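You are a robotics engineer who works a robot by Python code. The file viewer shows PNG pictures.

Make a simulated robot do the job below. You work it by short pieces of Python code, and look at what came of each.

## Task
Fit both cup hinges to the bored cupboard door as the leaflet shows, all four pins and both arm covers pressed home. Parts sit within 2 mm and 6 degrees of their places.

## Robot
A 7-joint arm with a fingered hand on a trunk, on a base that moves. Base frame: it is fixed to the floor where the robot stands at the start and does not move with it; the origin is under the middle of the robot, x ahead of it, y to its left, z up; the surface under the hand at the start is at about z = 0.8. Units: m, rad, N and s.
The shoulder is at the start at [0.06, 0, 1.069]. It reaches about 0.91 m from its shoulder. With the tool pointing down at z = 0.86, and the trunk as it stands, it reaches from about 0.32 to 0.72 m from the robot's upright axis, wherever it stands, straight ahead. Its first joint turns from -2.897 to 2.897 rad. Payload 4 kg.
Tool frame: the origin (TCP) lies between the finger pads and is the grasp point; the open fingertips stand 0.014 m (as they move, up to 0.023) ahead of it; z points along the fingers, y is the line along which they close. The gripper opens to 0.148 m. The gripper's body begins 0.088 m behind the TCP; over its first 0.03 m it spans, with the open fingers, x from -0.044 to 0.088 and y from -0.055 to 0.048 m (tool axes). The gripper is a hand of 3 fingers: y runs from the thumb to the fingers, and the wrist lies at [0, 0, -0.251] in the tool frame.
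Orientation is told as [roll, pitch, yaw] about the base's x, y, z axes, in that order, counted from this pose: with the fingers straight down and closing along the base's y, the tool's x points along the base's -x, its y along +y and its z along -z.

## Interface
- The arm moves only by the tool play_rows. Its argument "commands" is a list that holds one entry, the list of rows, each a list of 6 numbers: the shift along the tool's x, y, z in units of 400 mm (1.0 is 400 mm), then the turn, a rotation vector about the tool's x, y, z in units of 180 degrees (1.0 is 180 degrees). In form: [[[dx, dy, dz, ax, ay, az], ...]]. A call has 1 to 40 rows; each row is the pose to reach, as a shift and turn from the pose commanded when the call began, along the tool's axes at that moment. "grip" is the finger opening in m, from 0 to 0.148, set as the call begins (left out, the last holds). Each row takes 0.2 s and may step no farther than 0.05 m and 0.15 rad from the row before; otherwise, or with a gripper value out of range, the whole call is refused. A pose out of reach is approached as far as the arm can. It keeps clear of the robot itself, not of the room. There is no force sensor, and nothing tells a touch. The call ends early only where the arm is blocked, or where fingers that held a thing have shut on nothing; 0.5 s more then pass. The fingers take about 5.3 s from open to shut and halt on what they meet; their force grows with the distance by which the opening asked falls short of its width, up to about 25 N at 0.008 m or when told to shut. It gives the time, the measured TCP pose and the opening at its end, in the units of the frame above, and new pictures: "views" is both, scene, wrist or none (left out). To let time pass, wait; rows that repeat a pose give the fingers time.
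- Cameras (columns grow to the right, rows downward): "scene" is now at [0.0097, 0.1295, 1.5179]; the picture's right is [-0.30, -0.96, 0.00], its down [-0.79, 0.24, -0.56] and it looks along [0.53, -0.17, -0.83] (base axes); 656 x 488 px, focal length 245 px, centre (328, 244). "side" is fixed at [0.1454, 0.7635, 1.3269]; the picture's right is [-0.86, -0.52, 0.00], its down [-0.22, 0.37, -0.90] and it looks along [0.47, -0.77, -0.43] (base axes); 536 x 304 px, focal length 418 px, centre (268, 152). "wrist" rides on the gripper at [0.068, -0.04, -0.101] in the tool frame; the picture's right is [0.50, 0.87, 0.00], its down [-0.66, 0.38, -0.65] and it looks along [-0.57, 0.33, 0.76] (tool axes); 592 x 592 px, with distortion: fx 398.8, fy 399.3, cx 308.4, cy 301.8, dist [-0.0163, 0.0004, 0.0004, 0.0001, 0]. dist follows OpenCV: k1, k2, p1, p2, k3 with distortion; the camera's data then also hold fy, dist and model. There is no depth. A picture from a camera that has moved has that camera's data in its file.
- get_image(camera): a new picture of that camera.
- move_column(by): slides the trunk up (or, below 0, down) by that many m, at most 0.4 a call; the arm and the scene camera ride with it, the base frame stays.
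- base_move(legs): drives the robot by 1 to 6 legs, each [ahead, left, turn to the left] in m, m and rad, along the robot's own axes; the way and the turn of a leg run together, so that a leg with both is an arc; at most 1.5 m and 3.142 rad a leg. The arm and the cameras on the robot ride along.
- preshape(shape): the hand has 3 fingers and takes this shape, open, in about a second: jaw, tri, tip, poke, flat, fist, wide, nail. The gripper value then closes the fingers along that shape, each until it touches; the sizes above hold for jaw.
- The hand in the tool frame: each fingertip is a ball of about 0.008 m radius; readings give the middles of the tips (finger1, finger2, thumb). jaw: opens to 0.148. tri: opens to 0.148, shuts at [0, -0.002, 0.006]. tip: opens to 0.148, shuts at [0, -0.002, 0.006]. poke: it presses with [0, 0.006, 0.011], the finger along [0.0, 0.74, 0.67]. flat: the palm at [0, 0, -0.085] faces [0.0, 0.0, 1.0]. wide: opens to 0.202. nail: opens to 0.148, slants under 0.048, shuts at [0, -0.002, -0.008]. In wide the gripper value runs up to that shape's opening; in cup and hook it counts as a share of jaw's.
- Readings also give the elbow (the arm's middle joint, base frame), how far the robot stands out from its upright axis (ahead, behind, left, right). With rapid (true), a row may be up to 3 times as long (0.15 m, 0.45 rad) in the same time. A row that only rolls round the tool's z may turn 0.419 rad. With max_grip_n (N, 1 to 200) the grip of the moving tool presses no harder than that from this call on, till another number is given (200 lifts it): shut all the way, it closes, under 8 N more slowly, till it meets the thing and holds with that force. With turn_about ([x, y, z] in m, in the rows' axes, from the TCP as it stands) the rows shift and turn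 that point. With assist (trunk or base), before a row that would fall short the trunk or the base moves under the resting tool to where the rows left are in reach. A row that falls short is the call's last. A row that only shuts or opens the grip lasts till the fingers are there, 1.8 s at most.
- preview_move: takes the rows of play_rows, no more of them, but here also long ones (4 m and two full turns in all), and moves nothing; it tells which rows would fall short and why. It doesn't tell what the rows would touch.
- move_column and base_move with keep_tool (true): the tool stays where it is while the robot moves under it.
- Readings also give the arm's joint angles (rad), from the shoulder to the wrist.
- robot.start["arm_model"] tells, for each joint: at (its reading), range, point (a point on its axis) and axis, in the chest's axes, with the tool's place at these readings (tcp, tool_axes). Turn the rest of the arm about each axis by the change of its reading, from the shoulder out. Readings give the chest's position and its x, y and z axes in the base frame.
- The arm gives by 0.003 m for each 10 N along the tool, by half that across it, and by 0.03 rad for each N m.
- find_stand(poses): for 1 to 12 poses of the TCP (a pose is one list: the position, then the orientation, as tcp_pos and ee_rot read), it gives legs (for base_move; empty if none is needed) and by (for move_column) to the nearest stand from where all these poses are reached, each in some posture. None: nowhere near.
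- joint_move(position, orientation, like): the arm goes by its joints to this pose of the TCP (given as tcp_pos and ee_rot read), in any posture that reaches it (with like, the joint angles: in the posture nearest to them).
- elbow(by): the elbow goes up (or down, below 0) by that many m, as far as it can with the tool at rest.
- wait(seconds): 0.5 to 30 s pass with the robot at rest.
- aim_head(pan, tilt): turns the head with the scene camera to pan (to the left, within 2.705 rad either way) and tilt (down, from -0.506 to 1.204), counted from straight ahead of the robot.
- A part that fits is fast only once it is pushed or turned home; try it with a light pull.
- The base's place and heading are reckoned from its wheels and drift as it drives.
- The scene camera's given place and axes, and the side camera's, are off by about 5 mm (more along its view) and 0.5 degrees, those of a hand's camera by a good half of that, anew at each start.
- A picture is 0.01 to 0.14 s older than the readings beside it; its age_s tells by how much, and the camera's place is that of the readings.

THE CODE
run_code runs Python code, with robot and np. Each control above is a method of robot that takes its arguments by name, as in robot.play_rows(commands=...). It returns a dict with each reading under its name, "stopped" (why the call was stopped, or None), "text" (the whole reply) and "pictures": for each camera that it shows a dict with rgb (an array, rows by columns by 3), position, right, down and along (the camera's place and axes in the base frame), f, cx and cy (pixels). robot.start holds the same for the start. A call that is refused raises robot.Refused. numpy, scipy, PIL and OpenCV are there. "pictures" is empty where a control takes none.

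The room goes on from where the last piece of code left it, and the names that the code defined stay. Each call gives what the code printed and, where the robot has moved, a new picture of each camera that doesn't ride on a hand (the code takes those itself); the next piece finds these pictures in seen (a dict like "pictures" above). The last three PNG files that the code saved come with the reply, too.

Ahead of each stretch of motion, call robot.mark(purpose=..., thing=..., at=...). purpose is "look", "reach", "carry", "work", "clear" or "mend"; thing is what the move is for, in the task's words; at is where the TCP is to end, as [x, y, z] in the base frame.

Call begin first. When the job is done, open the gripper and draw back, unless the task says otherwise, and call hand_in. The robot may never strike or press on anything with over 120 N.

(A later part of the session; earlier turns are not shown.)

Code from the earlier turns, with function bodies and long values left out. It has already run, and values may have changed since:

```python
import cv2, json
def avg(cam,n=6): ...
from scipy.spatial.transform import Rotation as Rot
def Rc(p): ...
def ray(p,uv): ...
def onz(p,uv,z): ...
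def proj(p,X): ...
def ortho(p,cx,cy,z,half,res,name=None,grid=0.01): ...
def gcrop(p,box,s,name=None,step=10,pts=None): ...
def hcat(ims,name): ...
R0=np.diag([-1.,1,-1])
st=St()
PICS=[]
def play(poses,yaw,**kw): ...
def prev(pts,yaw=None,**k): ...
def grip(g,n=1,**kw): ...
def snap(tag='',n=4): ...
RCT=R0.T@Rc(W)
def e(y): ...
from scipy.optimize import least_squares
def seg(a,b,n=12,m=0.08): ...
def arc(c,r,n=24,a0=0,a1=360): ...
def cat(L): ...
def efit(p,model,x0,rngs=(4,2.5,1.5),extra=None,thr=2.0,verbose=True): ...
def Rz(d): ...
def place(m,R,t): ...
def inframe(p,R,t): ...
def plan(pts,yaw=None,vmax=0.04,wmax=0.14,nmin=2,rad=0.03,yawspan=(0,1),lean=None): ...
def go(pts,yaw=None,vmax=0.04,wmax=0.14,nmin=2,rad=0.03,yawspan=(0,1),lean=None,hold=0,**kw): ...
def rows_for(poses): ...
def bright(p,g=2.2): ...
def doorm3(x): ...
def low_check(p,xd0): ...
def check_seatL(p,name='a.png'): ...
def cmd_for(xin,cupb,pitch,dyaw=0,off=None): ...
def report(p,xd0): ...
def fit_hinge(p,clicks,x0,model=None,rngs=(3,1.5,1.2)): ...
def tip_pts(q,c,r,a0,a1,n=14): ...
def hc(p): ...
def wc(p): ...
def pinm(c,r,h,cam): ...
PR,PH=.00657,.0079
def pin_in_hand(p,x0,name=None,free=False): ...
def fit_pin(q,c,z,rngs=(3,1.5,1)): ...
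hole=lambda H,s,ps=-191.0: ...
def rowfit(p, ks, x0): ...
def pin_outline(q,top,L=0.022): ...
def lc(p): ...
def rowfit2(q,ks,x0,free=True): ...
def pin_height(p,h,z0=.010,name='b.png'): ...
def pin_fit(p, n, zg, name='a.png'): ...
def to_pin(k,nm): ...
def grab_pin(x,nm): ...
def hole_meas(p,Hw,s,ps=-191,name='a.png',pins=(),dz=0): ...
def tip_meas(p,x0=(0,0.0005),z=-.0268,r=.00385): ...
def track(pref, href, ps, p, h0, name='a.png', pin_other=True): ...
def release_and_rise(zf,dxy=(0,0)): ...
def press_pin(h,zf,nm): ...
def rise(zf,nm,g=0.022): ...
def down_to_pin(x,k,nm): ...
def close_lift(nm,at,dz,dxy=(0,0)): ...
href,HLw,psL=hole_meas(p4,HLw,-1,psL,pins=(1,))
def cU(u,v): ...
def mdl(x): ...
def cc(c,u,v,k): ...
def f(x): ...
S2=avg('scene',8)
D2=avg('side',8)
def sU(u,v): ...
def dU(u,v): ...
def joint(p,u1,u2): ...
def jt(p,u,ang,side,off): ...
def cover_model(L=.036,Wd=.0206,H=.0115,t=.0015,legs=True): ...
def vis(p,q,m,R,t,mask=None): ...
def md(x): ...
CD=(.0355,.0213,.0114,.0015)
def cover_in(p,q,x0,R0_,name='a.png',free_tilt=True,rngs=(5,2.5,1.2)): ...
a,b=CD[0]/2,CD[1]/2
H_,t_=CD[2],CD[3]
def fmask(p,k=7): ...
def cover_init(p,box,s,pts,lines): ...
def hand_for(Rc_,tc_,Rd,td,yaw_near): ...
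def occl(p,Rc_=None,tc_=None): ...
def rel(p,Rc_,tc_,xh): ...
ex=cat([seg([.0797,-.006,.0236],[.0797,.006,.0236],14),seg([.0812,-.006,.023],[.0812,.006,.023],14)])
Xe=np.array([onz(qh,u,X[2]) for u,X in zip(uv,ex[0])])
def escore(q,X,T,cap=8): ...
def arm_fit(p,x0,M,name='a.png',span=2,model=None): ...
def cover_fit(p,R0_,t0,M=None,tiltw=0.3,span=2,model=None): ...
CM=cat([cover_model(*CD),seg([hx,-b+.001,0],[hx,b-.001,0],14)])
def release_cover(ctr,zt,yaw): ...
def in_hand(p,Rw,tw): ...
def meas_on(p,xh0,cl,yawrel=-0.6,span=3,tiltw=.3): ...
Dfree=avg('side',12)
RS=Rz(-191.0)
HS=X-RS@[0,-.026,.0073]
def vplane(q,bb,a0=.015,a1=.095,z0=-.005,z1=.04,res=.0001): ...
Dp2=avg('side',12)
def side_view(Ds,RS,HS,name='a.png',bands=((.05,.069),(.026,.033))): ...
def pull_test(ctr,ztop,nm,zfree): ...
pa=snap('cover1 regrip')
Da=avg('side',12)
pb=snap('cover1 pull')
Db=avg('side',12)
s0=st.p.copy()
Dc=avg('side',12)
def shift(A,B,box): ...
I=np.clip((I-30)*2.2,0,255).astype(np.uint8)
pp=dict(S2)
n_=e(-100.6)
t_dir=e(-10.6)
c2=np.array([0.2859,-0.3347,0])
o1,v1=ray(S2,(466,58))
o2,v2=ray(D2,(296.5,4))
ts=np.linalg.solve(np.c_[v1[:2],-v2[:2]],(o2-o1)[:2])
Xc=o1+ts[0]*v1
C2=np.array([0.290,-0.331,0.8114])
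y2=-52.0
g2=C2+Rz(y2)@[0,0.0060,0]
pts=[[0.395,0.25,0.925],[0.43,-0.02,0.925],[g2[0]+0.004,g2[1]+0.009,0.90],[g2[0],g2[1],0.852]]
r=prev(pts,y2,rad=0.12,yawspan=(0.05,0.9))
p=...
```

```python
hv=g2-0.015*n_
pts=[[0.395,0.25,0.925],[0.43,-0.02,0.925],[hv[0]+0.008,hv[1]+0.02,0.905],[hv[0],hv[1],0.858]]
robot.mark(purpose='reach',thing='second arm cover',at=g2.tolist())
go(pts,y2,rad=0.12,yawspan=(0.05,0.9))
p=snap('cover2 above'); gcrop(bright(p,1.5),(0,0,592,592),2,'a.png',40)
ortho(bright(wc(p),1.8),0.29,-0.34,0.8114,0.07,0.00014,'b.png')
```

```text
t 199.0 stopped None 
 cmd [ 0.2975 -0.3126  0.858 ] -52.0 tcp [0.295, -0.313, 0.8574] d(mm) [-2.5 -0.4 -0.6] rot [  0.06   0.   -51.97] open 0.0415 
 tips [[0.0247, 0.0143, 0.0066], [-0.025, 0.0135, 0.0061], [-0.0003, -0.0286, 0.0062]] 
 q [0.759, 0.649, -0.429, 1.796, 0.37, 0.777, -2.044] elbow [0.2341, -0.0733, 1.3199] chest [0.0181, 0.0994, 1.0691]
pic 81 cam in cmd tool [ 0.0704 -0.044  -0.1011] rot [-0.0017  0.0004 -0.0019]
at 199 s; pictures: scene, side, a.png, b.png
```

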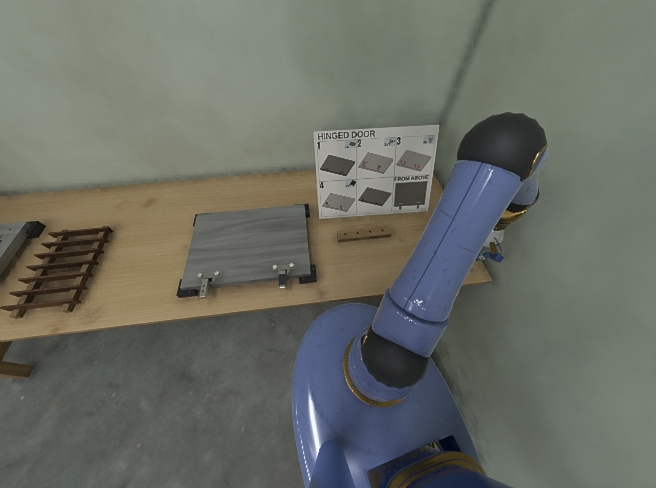

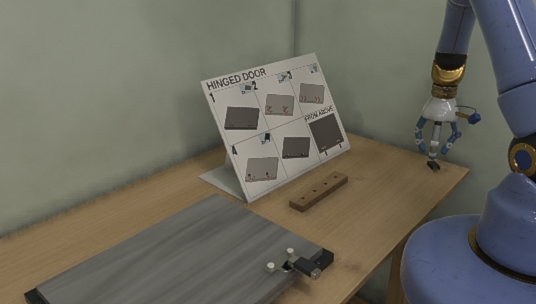

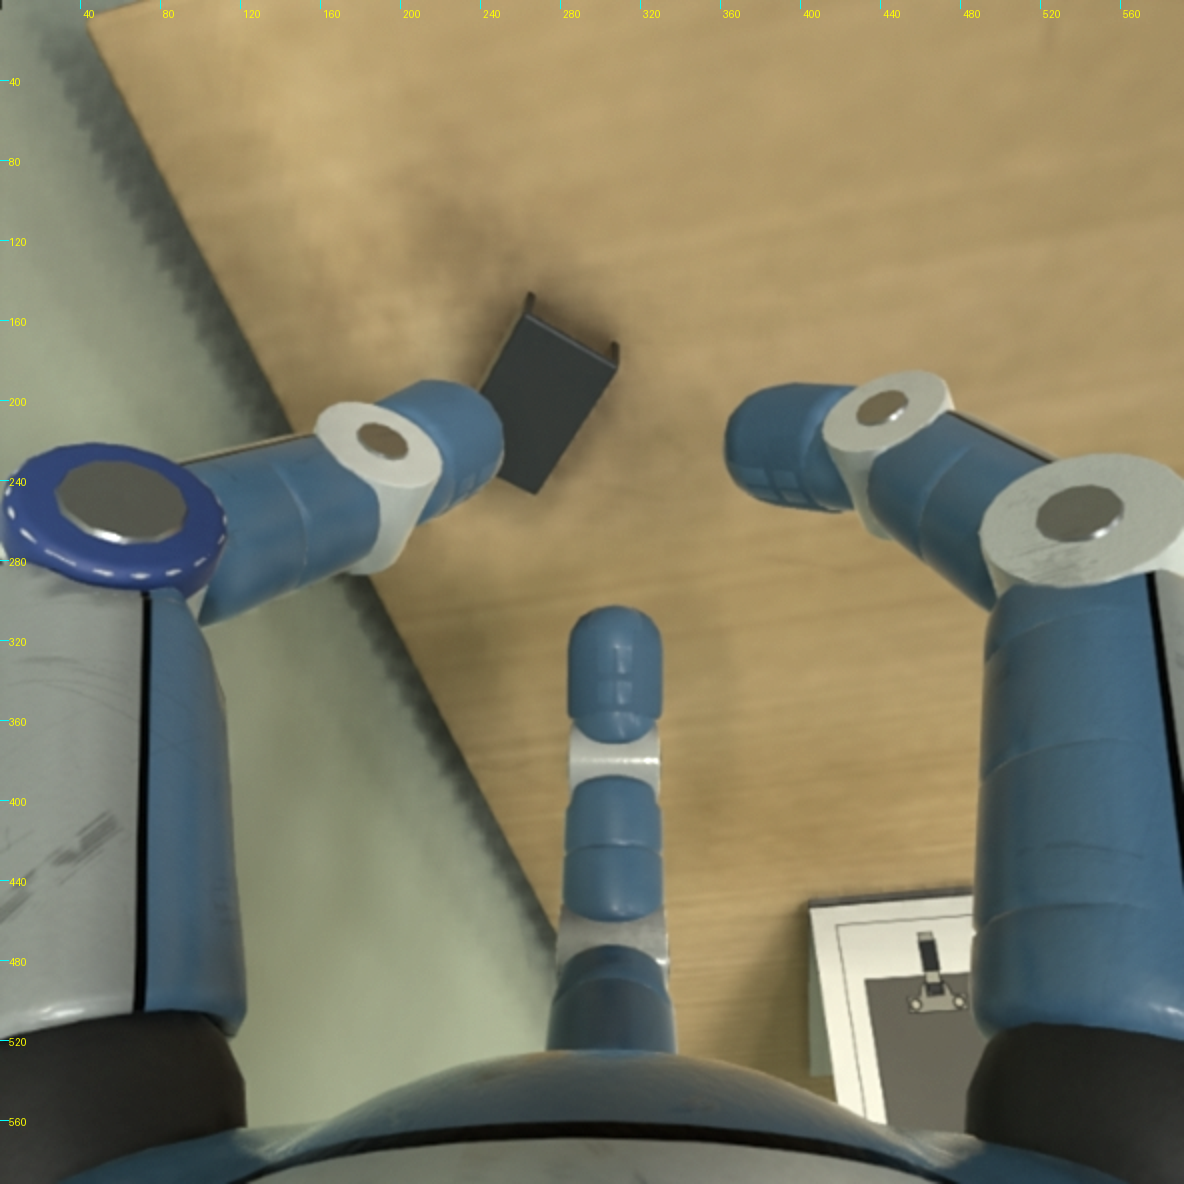

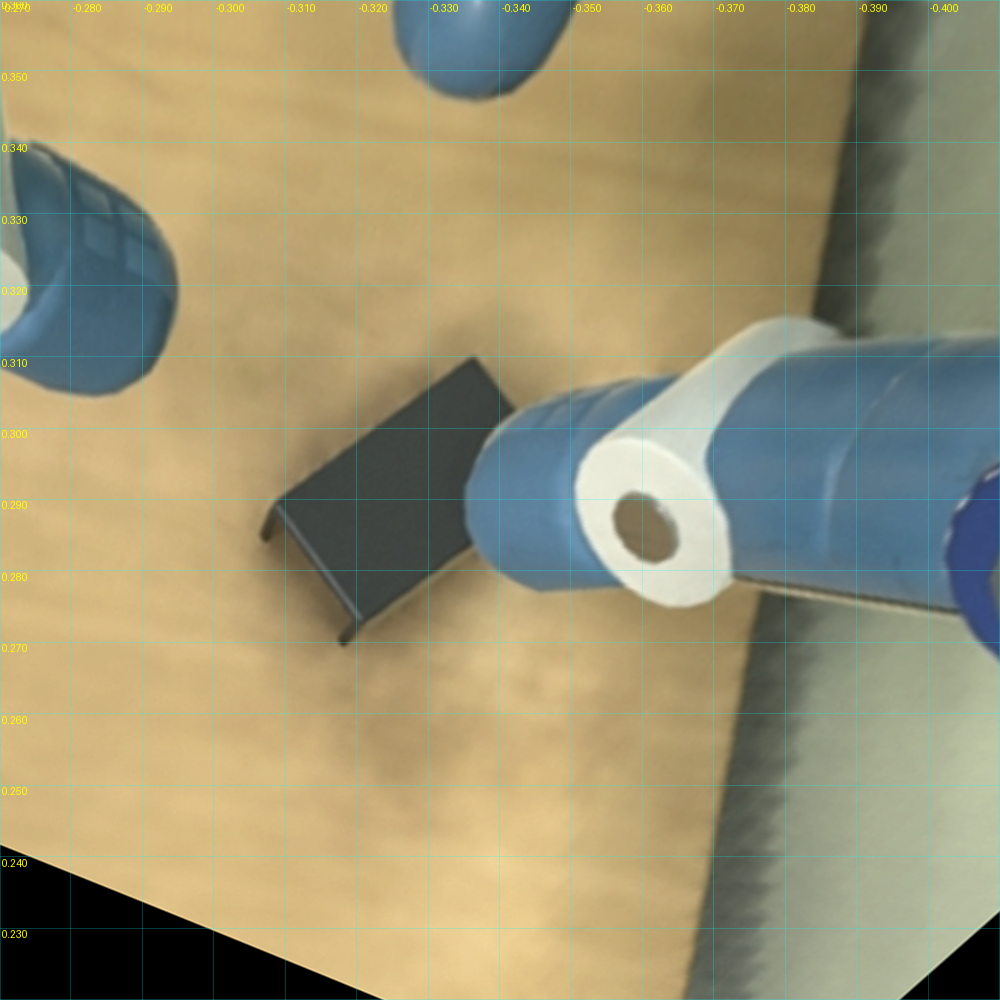

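```python
Rc_,tc_=in_hand(p,Rz(-53.7),np.array([0.2912,-0.3287,0.8114])); Rc_,tc_=cover_fit(p,Rc_,tc_,occl(p),tiltw=10)
RH=Rc(p)@(R0@RCT).T; C2=p['cp']+RH@tc_; y2=Rot.from_matrix(RH@Rc_).as_euler('xyz',degrees=True)[2]; print(C2,y2)
q=wc(p); print('edge',[(onz(q,u,0.80)-C2)@n_ for u in ((43,9),(145,213),(278,463))])
assert abs(C2[2]-0.8114)<0.002 and abs(y2+53.7)<1.5
C2=onz(q,proj(q,C2)[0],0.8114+0.5*(C2[2]-0.8114)); print(C2)
g2=C2+Rz(y2)@[0,0.0066,0]; g2[2]=0.8157
go([[g2[0],g2[1],0.838],g2],y2,vmax=0.008,rad=0.008,lean=[-2,0])
p=snap('cover2 pre'); Rc_,tc_=in_hand(p,Rz(y2),C2); Rc_,tc_=cover_fit(p,Rc_,tc_,occl(p),tiltw=10)
gcrop(bright(p,1.6),(180,160,440,380),4,'a.png',10,proj(hc(p),place(CM,Rc_,tc_)[0]))
gcrop(bright(PICS[81],1.3),(440,458,490,512),16,'b.png',5)
```

```text
fit n 89 / 92 med|r| 0.181 extra [ 0.09 -0.03]
cover in hand [ 11.8813 -13.4097 -52.3192] rpy [-0.0889 -0.0281 -1.7206]
[ 0.2943 -0.3301  0.8057] -53.609893671797494
edge [np.float64(0.05424522395927142), np.float64(0.05505124345674179), np.float64(0.052426123796053894)]
Traceback (most recent call last):
  File "code123", line 4, in <module>
    assert abs(C2[2]-0.8114)<0.002 and abs(y2+53.7)<1.5
           ^^^^^^^^^^^^^^^^^^^^^^^^^^^^^^^^^^^^^^^^^^^^
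AssertionError
at 199 s; pictures: none, as the robot has not moved
```

```python
im1=gcrop(bright(p,1.8),(230,135,325,255),8,None,10,proj(hc(p),place(CM,Rc_,tc_)[0]))
q=wc(p); m0=cover_model(*CD); k=vis(p,q,m0,Rz(-53.7),np.array([0.2912,-0.3287,0.8114]),occl(p)); m=(m0[0][k],m0[1][k])
x,_=efit(q,lambda x:place(m,Rz(x[3]),x[:3]),[0.2912,-0.3287,0.8114,-53.7],(2.5,1.5,1.2)); print(x)
im2=gcrop(bright(p,1.8),(230,135,325,255),8,None,10,proj(q,place(m,Rz(x[3]),x[:3])[0]))
hcat([im1,im2],'a.png')
gcrop(bright(PICS[81],1.3),(440,458,490,512),16,'b.png',5)
```

```text
fit n 79 / 79 med|r| 0.263 extra []
[  0.2941  -0.33     0.8061 -53.4677]
at 199 s; pictures: a.png, b.png
```

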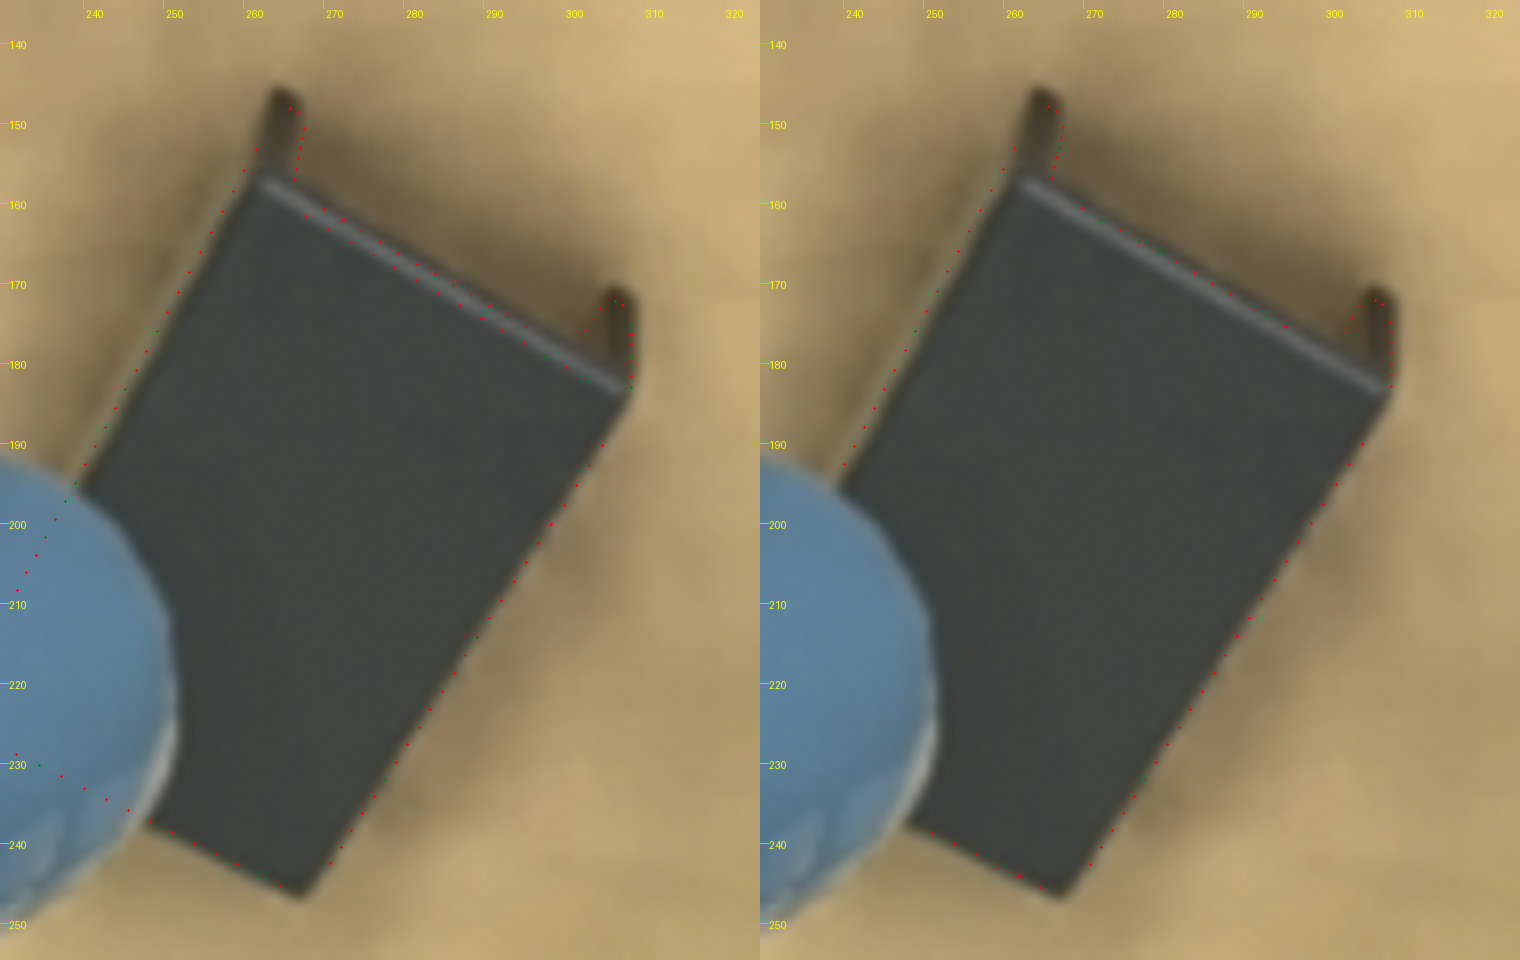

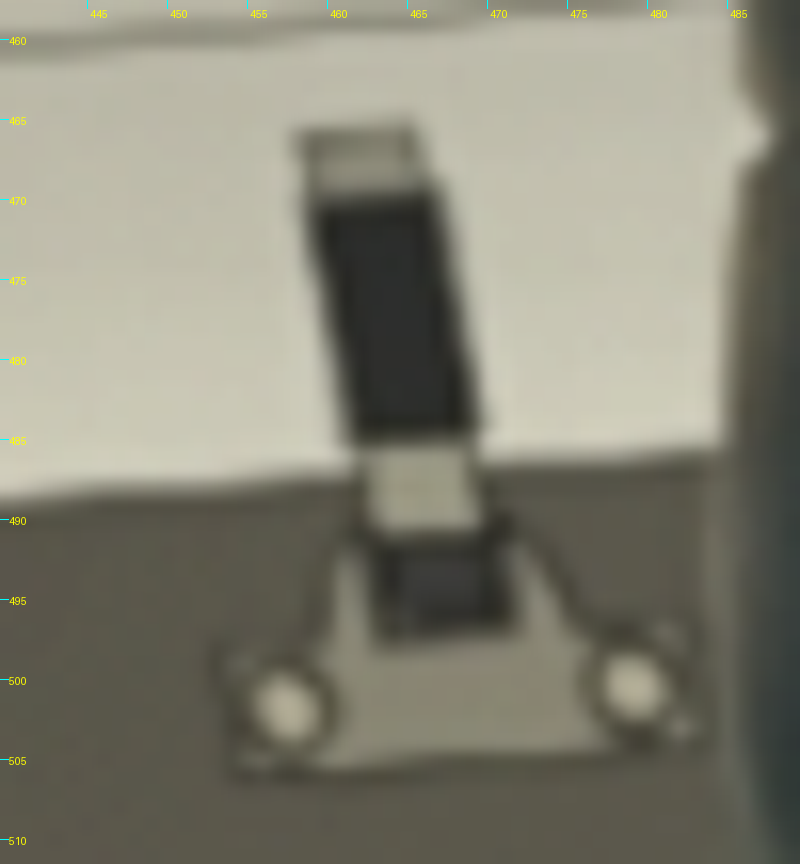

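```python
cs=[((a,b,0),(267.2,247.3)),((-a,b,0),(308.2,184.6)),((-a,-b,-H_),(263.9,145.2)),((-a,b,-H_),(308.0,171.8)),((-a,-b,0),(260.6,157.8))]
fz=lambda x,w:np.r_[(proj(q,np.array([c[0] for c in cs])@Rz(x[3]).T+x[:3])-np.array([c[1] for c in cs])).ravel(),(x[2]-.8112)*w]
s=least_squares(lambda x:fz(x,0),[0.2912,-0.3287,0.8114,-53.7],x_scale='jac'); print(s.x,abs(s.fun).max())
s=least_squares(lambda x:fz(x,1000),[0.2912,-0.3287,0.8114,-53.7],x_scale='jac'); print(s.x,abs(s.fun).max())
C2=s.x[:3]; y2=-53.6
assert abs(C2[2]-0.8112)<0.0015
g2=C2+Rz(y2)@[0,0.0066,0]; g2[2]=0.8157
go([[g2[0],g2[1],0.838],g2],y2,vmax=0.008,rad=0.008,lean=[-2,0])
p=snap('cover2 pre'); Rc_,tc_=in_hand(p,Rz(y2),C2); print('expected',tc_*1000); Rc_,tc_=cover_fit(p,Rc_,tc_,occl(p),tiltw=10)
gcrop(bright(p,1.6),(180,160,440,380),4,'a.png',10,proj(hc(p),place(CM,Rc_,tc_)[0]))
```

```text
[  0.2929  -0.3297   0.8083 -53.3767] 1.0799075129984317
[  0.2921  -0.3292   0.8105 -53.3823] 1.3598548612536945
t 201.2 stopped None 
 cmd [ 0.2974 -0.3253  0.8157] -53.6 tcp [0.2961, -0.326, 0.8159] d(mm) [-1.3 -0.7  0.2] rot [ -2.12  -0.11 -53.57] open 0.0415 
 tips [[0.0247, 0.0143, 0.0066], [-0.025, 0.0135, 0.0061], [-0.0003, -0.0286, 0.0062]] 
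 q [0.764, 0.756, -0.412, 1.765, 0.386, 0.695, -2.011] elbow [0.2494, -0.0884, 1.2913] chest [0.0181, 0.0994, 1.0691]
pic 82 cam in cmd tool [ 0.0697 -0.0422 -0.102 ] rot [-0.0004 -0.0004 -0.0003]
expected [-0.0038 -6.4159 -5.4465]
  fit n 84 / 98 med|r| 0.106 extra [-0.03  0.15]
cover in hand [ 1.1964 -8.5342 -8.0301] rpy [ 1.9738  0.0406 -0.1298]
at 201 s; pictures: scene, side, a.png
```

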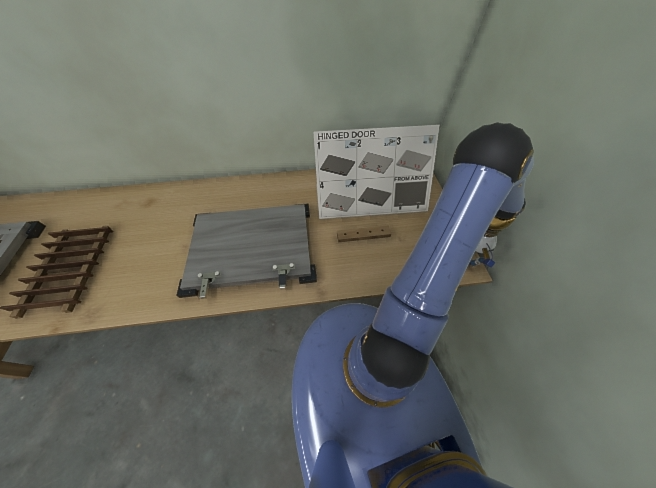

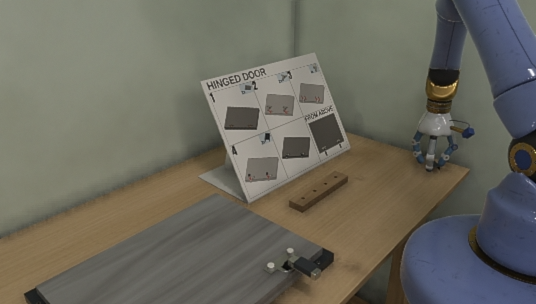

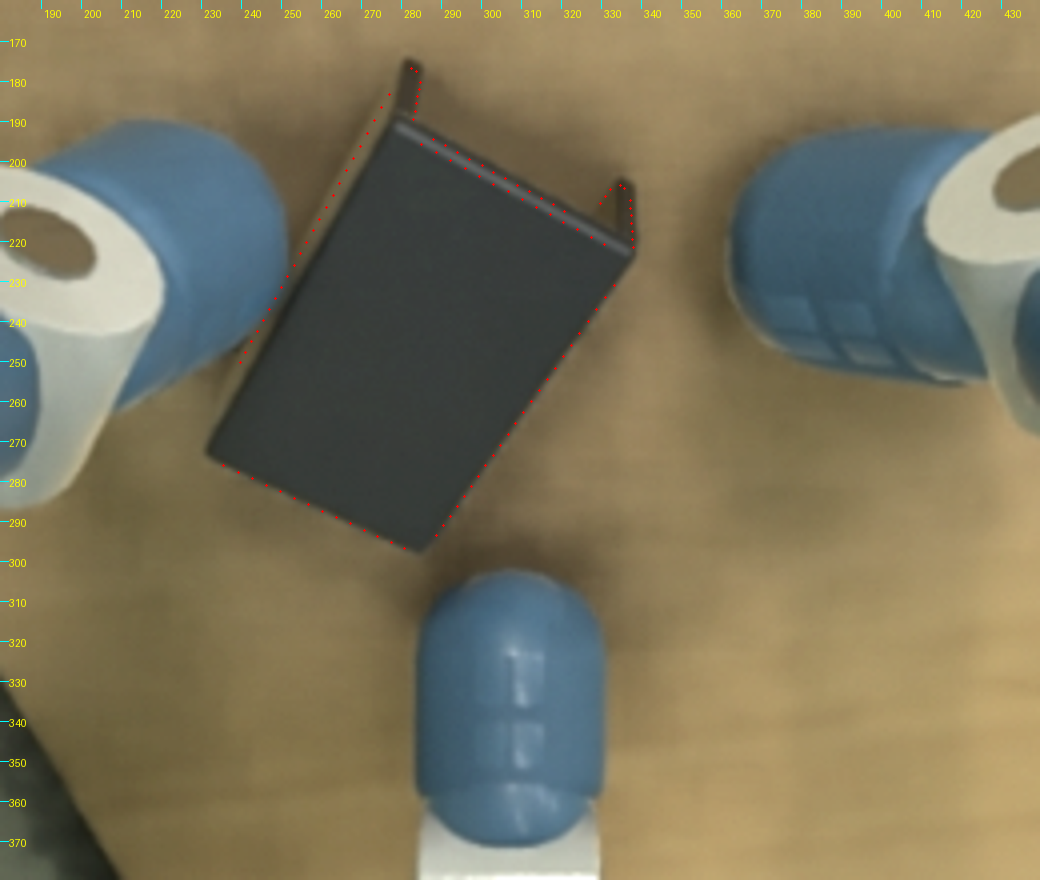

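```python
def corner_fit(p,R,us,box=(180,160),s=4):
    q=hc(p); X=np.array([(a,-b,0),(a,b,0),(-a,b,0),(-a,-b,-H_),(-a,b-t_,-H_)]); uv=np.array(box)+(np.array(us)+.5)/s-.5
    s_=least_squares(lambda x:(proj(q,X@(R@Rz(x[3])).T+x[:3])-uv).ravel(),[0,-.006,-.006,0],x_scale='jac'); print(s_.x[:3]*1000,s_.x[3],abs(s_.fun).max()); return s_.x[:3]
t1=corner_fit(PICS[69],np.eye(3),[(246,472),(461,566),(678,272),(447,77),(660,193)])
t2=corner_fit(p,Rc_,[(203,456),(420,556),(637,256),(408,57),(622,177)])
t2c=t2-t1+np.array([0.04,-5.09,-7.23])/1000; print('cover in hand',t2c*1000)
d=t2c-np.array([0,-0.0060,-0.0049]); print(d*1000)
assert abs(d).max()<0.004
go([st.p+Rz(y2)@d],vmax=0.002)
grip(0.0,max_grip_n=8)
p=snap('cover2 gripped')
gcrop(bright(p,1.6),(180,150,440,370),4,'a.png',10)
```

```text
[-0.0913 -5.0281 -7.0005] -0.4580153934356301 1.0589289979336627
[-0.0865 -9.0367 -6.3893] -0.36782348813504584 0.5513241409140051
cover in hand [ 0.0448 -9.0986 -6.6187]
[ 0.0448 -3.0986 -1.7187]
t 201.9 stopped None 
 cmd [ 0.2949 -0.3271  0.814 ] -53.6 tcp [0.2946, -0.3279, 0.8152] d(mm) [-0.3 -0.8  1.2] rot [ -1.89  -0.06 -53.46] open 0.0422 
 tips [[0.0249, 0.0155, 0.0062], [-0.0246, 0.0145, 0.0055], [-0.0003, -0.0286, 0.0062]] 
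 q [0.777, 0.759, -0.408, 1.763, 0.387, 0.693, -2.021] elbow [0.2512, -0.0905, 1.2903] chest [0.0181, 0.0996, 1.0692]
t 203.4 stopped None 
 cmd [ 0.2949 -0.3271  0.814 ] -53.6 tcp [0.2941, -0.3282, 0.815] d(mm) [-0.8 -1.1  1. ] rot [ -2.12  -0.06 -53.63] open 0.0289 
 tips [[0.0171, 0.0113, 0.0046], [-0.0169, 0.0121, 0.0058], [-0.0001, -0.0218, 0.0056]] 
 q [0.775, 0.761, -0.41, 1.763, 0.386, 0.691, -2.019] elbow [0.2479, -0.0893, 1.2906] chest [0.0181, 0.0994, 1.0691]
pic 83 cam in cmd tool [ 0.0698 -0.0414 -0.1016] rot [ 0.0008 -0.0009 -0.001 ]
at 203 s; pictures: scene, side, a.png
```

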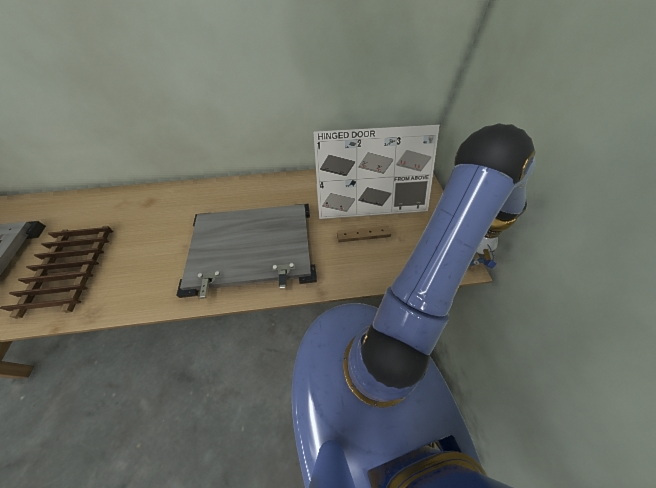

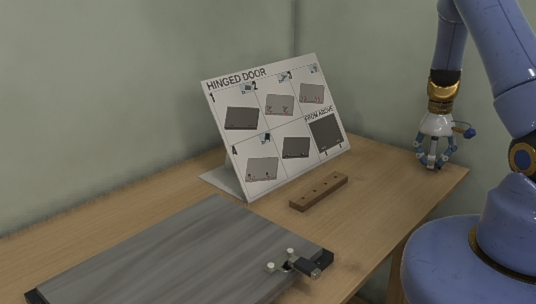

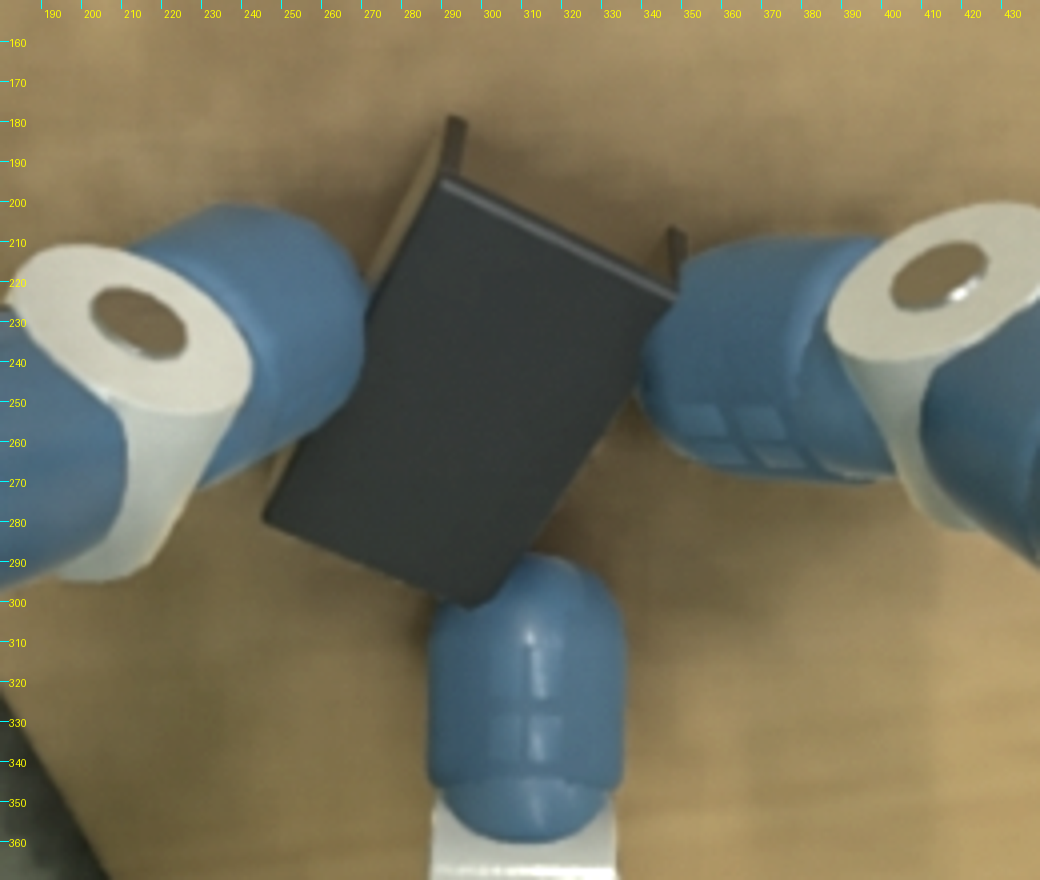

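```python
Ri,ti=cover_init(p,(180,150),4,[((-a,-b,-H_),(449,112)),((-a,-b,0),(437,182)),((a,-b,0),(259,520)),((a,b,0),(474,612)),((-a,b-t_,-H_),(669,224)),((-a,b,0),(679,301))],[])
Rch,tch=cover_fit(p,Ri,ti,occl(p),span=0)
yc=Rot.from_matrix(Ri).as_euler('xyz',degrees=True); assert abs(yc).max()<8
Rch=Rot.from_euler('xyz',[np.clip(yc[0],3,5.5),np.clip(yc[1],-1,1),yc[2]],degrees=True).as_matrix(); tch=ti+[0,-0.0012,0]
AC=0.055
TL=np.array([HLw[0],HLw[1],0.8375])+AC*e(psL)+[0,0,0.026]
tp,yw,ln=hand_for(Rch,tch,Rz(psL+180),TL,-10); print(TL,tp,yw,ln)
s0=st.p.copy()
poses=[(s0+[0,0,z]-n_*w_,st.R) for z,w_ in ((.003,0),(.010,0),(.020,.001),(.032,.003))]
st.p=poses[-1][0]
ps2,_=plan([[s0[0]+.008,s0[1]+.02,0.895],[0.44,0.0,0.925],[tp[0]+.01,tp[1]-.03,0.925],tp+[0,0,0.021]],yw,vmax=0.04,rad=0.06,lean=ln,yawspan=(0.1,0.9))
st.p=s0
allp=poses+ps2[1:]
r=robot.preview_move(commands=[rows_for(allp)]); print(len(allp),r['text'])
if 'short' not in r['text']:
    robot.mark(purpose='carry',thing='second arm cover',at=tp.tolist())
    play(allp,yw)
    p=snap('cover2 hover')
    gcrop(bright(p,1.4),(180,150,440,370),4,'a.png',10); gcrop(bright(p,1.3),(0,0,592,592),2,'c.png',40)
```

```text
init [-1.208  -5.0494 -5.4955] [2.6631 0.747  2.5496] 1.5231970943650026
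  fit n 72 / 75 med|r| 0.114 extra [-0.31  0.35]
cover in hand [-1.7858 -5.1938 -4.0595] rpy [1.6387 1.9188 2.2543]
[0.4179 0.4922 0.8635] [0.4205 0.4983 0.8687] -13.1189695486419 [-2.9641 -0.8786]
28 every row is in reach
fingertips at the last pose, as now bent (base frame): [[0.407, 0.511, 0.884], [0.44, 0.504, 0.883], [0.416, 0.475, 0.884]]
t 209.9 stopped None 
 cmd [0.4205 0.4983 0.8897] -13.12 tcp [0.4206, 0.4963, 0.8885] d(mm) [ 0.1 -2.  -1.2] rot [ -2.92  -0.8  -13.18] open 0.0292 
 tips [[0.0182, 0.0101, 0.0052], [-0.0175, 0.0113, 0.0048], [-0.0001, -0.0218, 0.0056]] 
 q [-0.892, 0.719, -0.017, 1.471, -0.03, 0.991, -0.447] elbow [0.2376, 0.2918, 1.2981] chest [0.0181, 0.0997, 1.0694]
pic 84 cam in cmd tool [ 0.0713 -0.042  -0.1007] rot [0.0007 0.0026 0.0016]
at 210 s; pictures: scene, side, a.png, c.png
```

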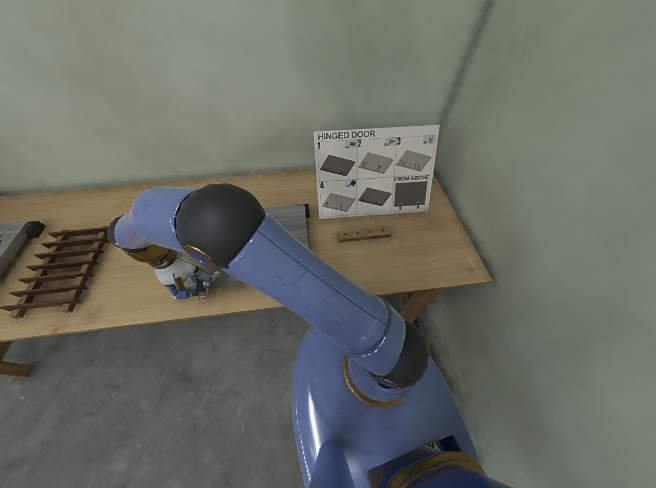

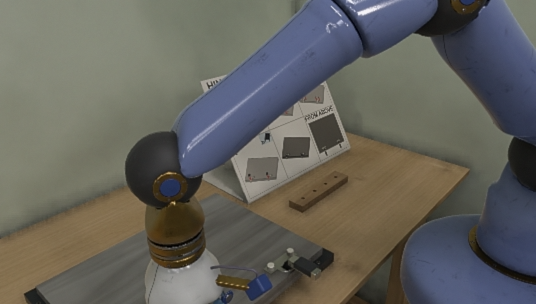

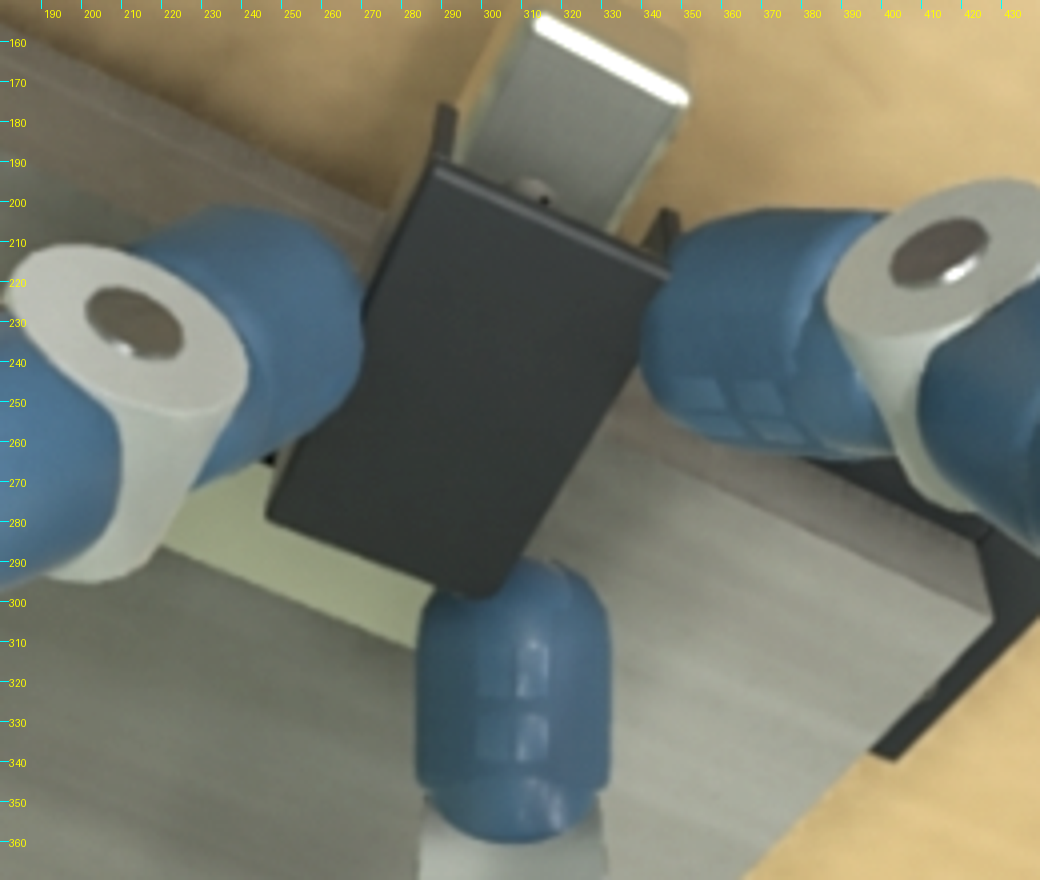

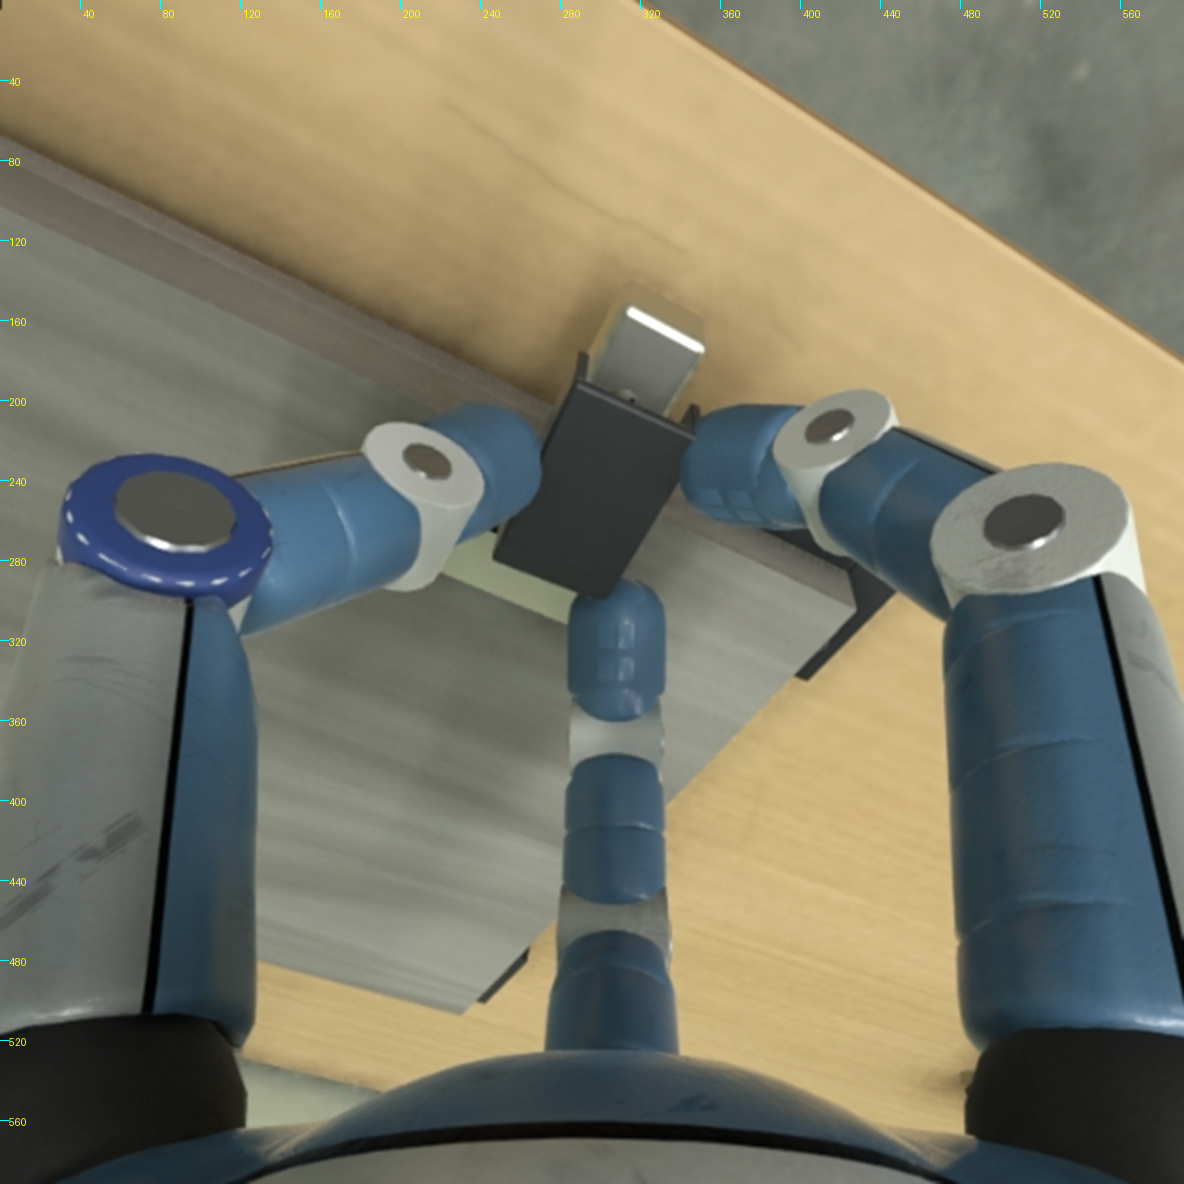

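```python
Ri,ti=cover_init(p,(180,150),4,[((-a,-b,-H_),(439,99)),((-a,-b,0),(429,168)),((a,-b,0),(261,518)),((a,b,0),(488,603)),((-a,b-t_,-H_),(661,206)),((-a,b,0),(673,280))],[((-a,b,0),(a,b,0),(630,385)),((-a,b,0),(a,b,0),(530,540))])
Rch,tch=cover_fit(p,Ri,ti,occl(p),span=0,tiltw=0.1)
AML=cat([arc([.0645,0,.0244],.0035,24),seg([-.0091,-.02,0],[-.0091,.02,0],24),seg([.0323,-.075,-.0014],[.0323,-.022,-.0014],25),seg([.0323,.022,-.0014],[.0323,.075,-.0014],25),seg([.079,-.0079,.0228],[.06,-.0079,.0228],16),(Xe,ex[1]),arc([0,-.026,.0073],PR,24,90,270),arc([0,.026,.0073],PR,24,90,270)])
xh=arm_fit(p,[HLw[0],HLw[1]+.001,0.8375,-190.6],occl(p,Rch,tch),span=3,model=AML); Rw,tw=rel(p,Rch,tch,xh)
gcrop(bright(p,1.3),(220,135,365,325),7,'b.png',10,proj(hc(p),place(CM,Rch,tch)[0]))
qh=inframe(wc(p),Rz(xh[3]),xh[:3]); ortho(bright(qh,1.3),0.06,0,0.0236,0.03,0.00006,'c.png',0.005)
```

```text
init [-2.3128 -5.475  -5.1505] [2.1455 0.1565 4.7631] 2.662893654399568
  fit n 71 / 74 med|r| 0.13 extra [-0.19  0.09]
cover in hand [-2.5496 -5.4846 -4.2922] rpy [0.2363 1.0622 3.962 ]
  fit n 85 / 94 med|r| 0.121 extra [-0.   -0.01  0.  ]
hinge [   0.4744    0.4839    0.836  -190.707 ]
cover top centre in hinge frame (mm) [58.4365  1.5088 49.6503] rpy [-2.8117  0.5364  1.3912]
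   lower mouth, end -1 [76.2735  2.5014 38.4307]
   lower mouth, end 1 [40.7855  1.6396 38.0984]
at 210 s; pictures: a.png, b.png, c.png
```

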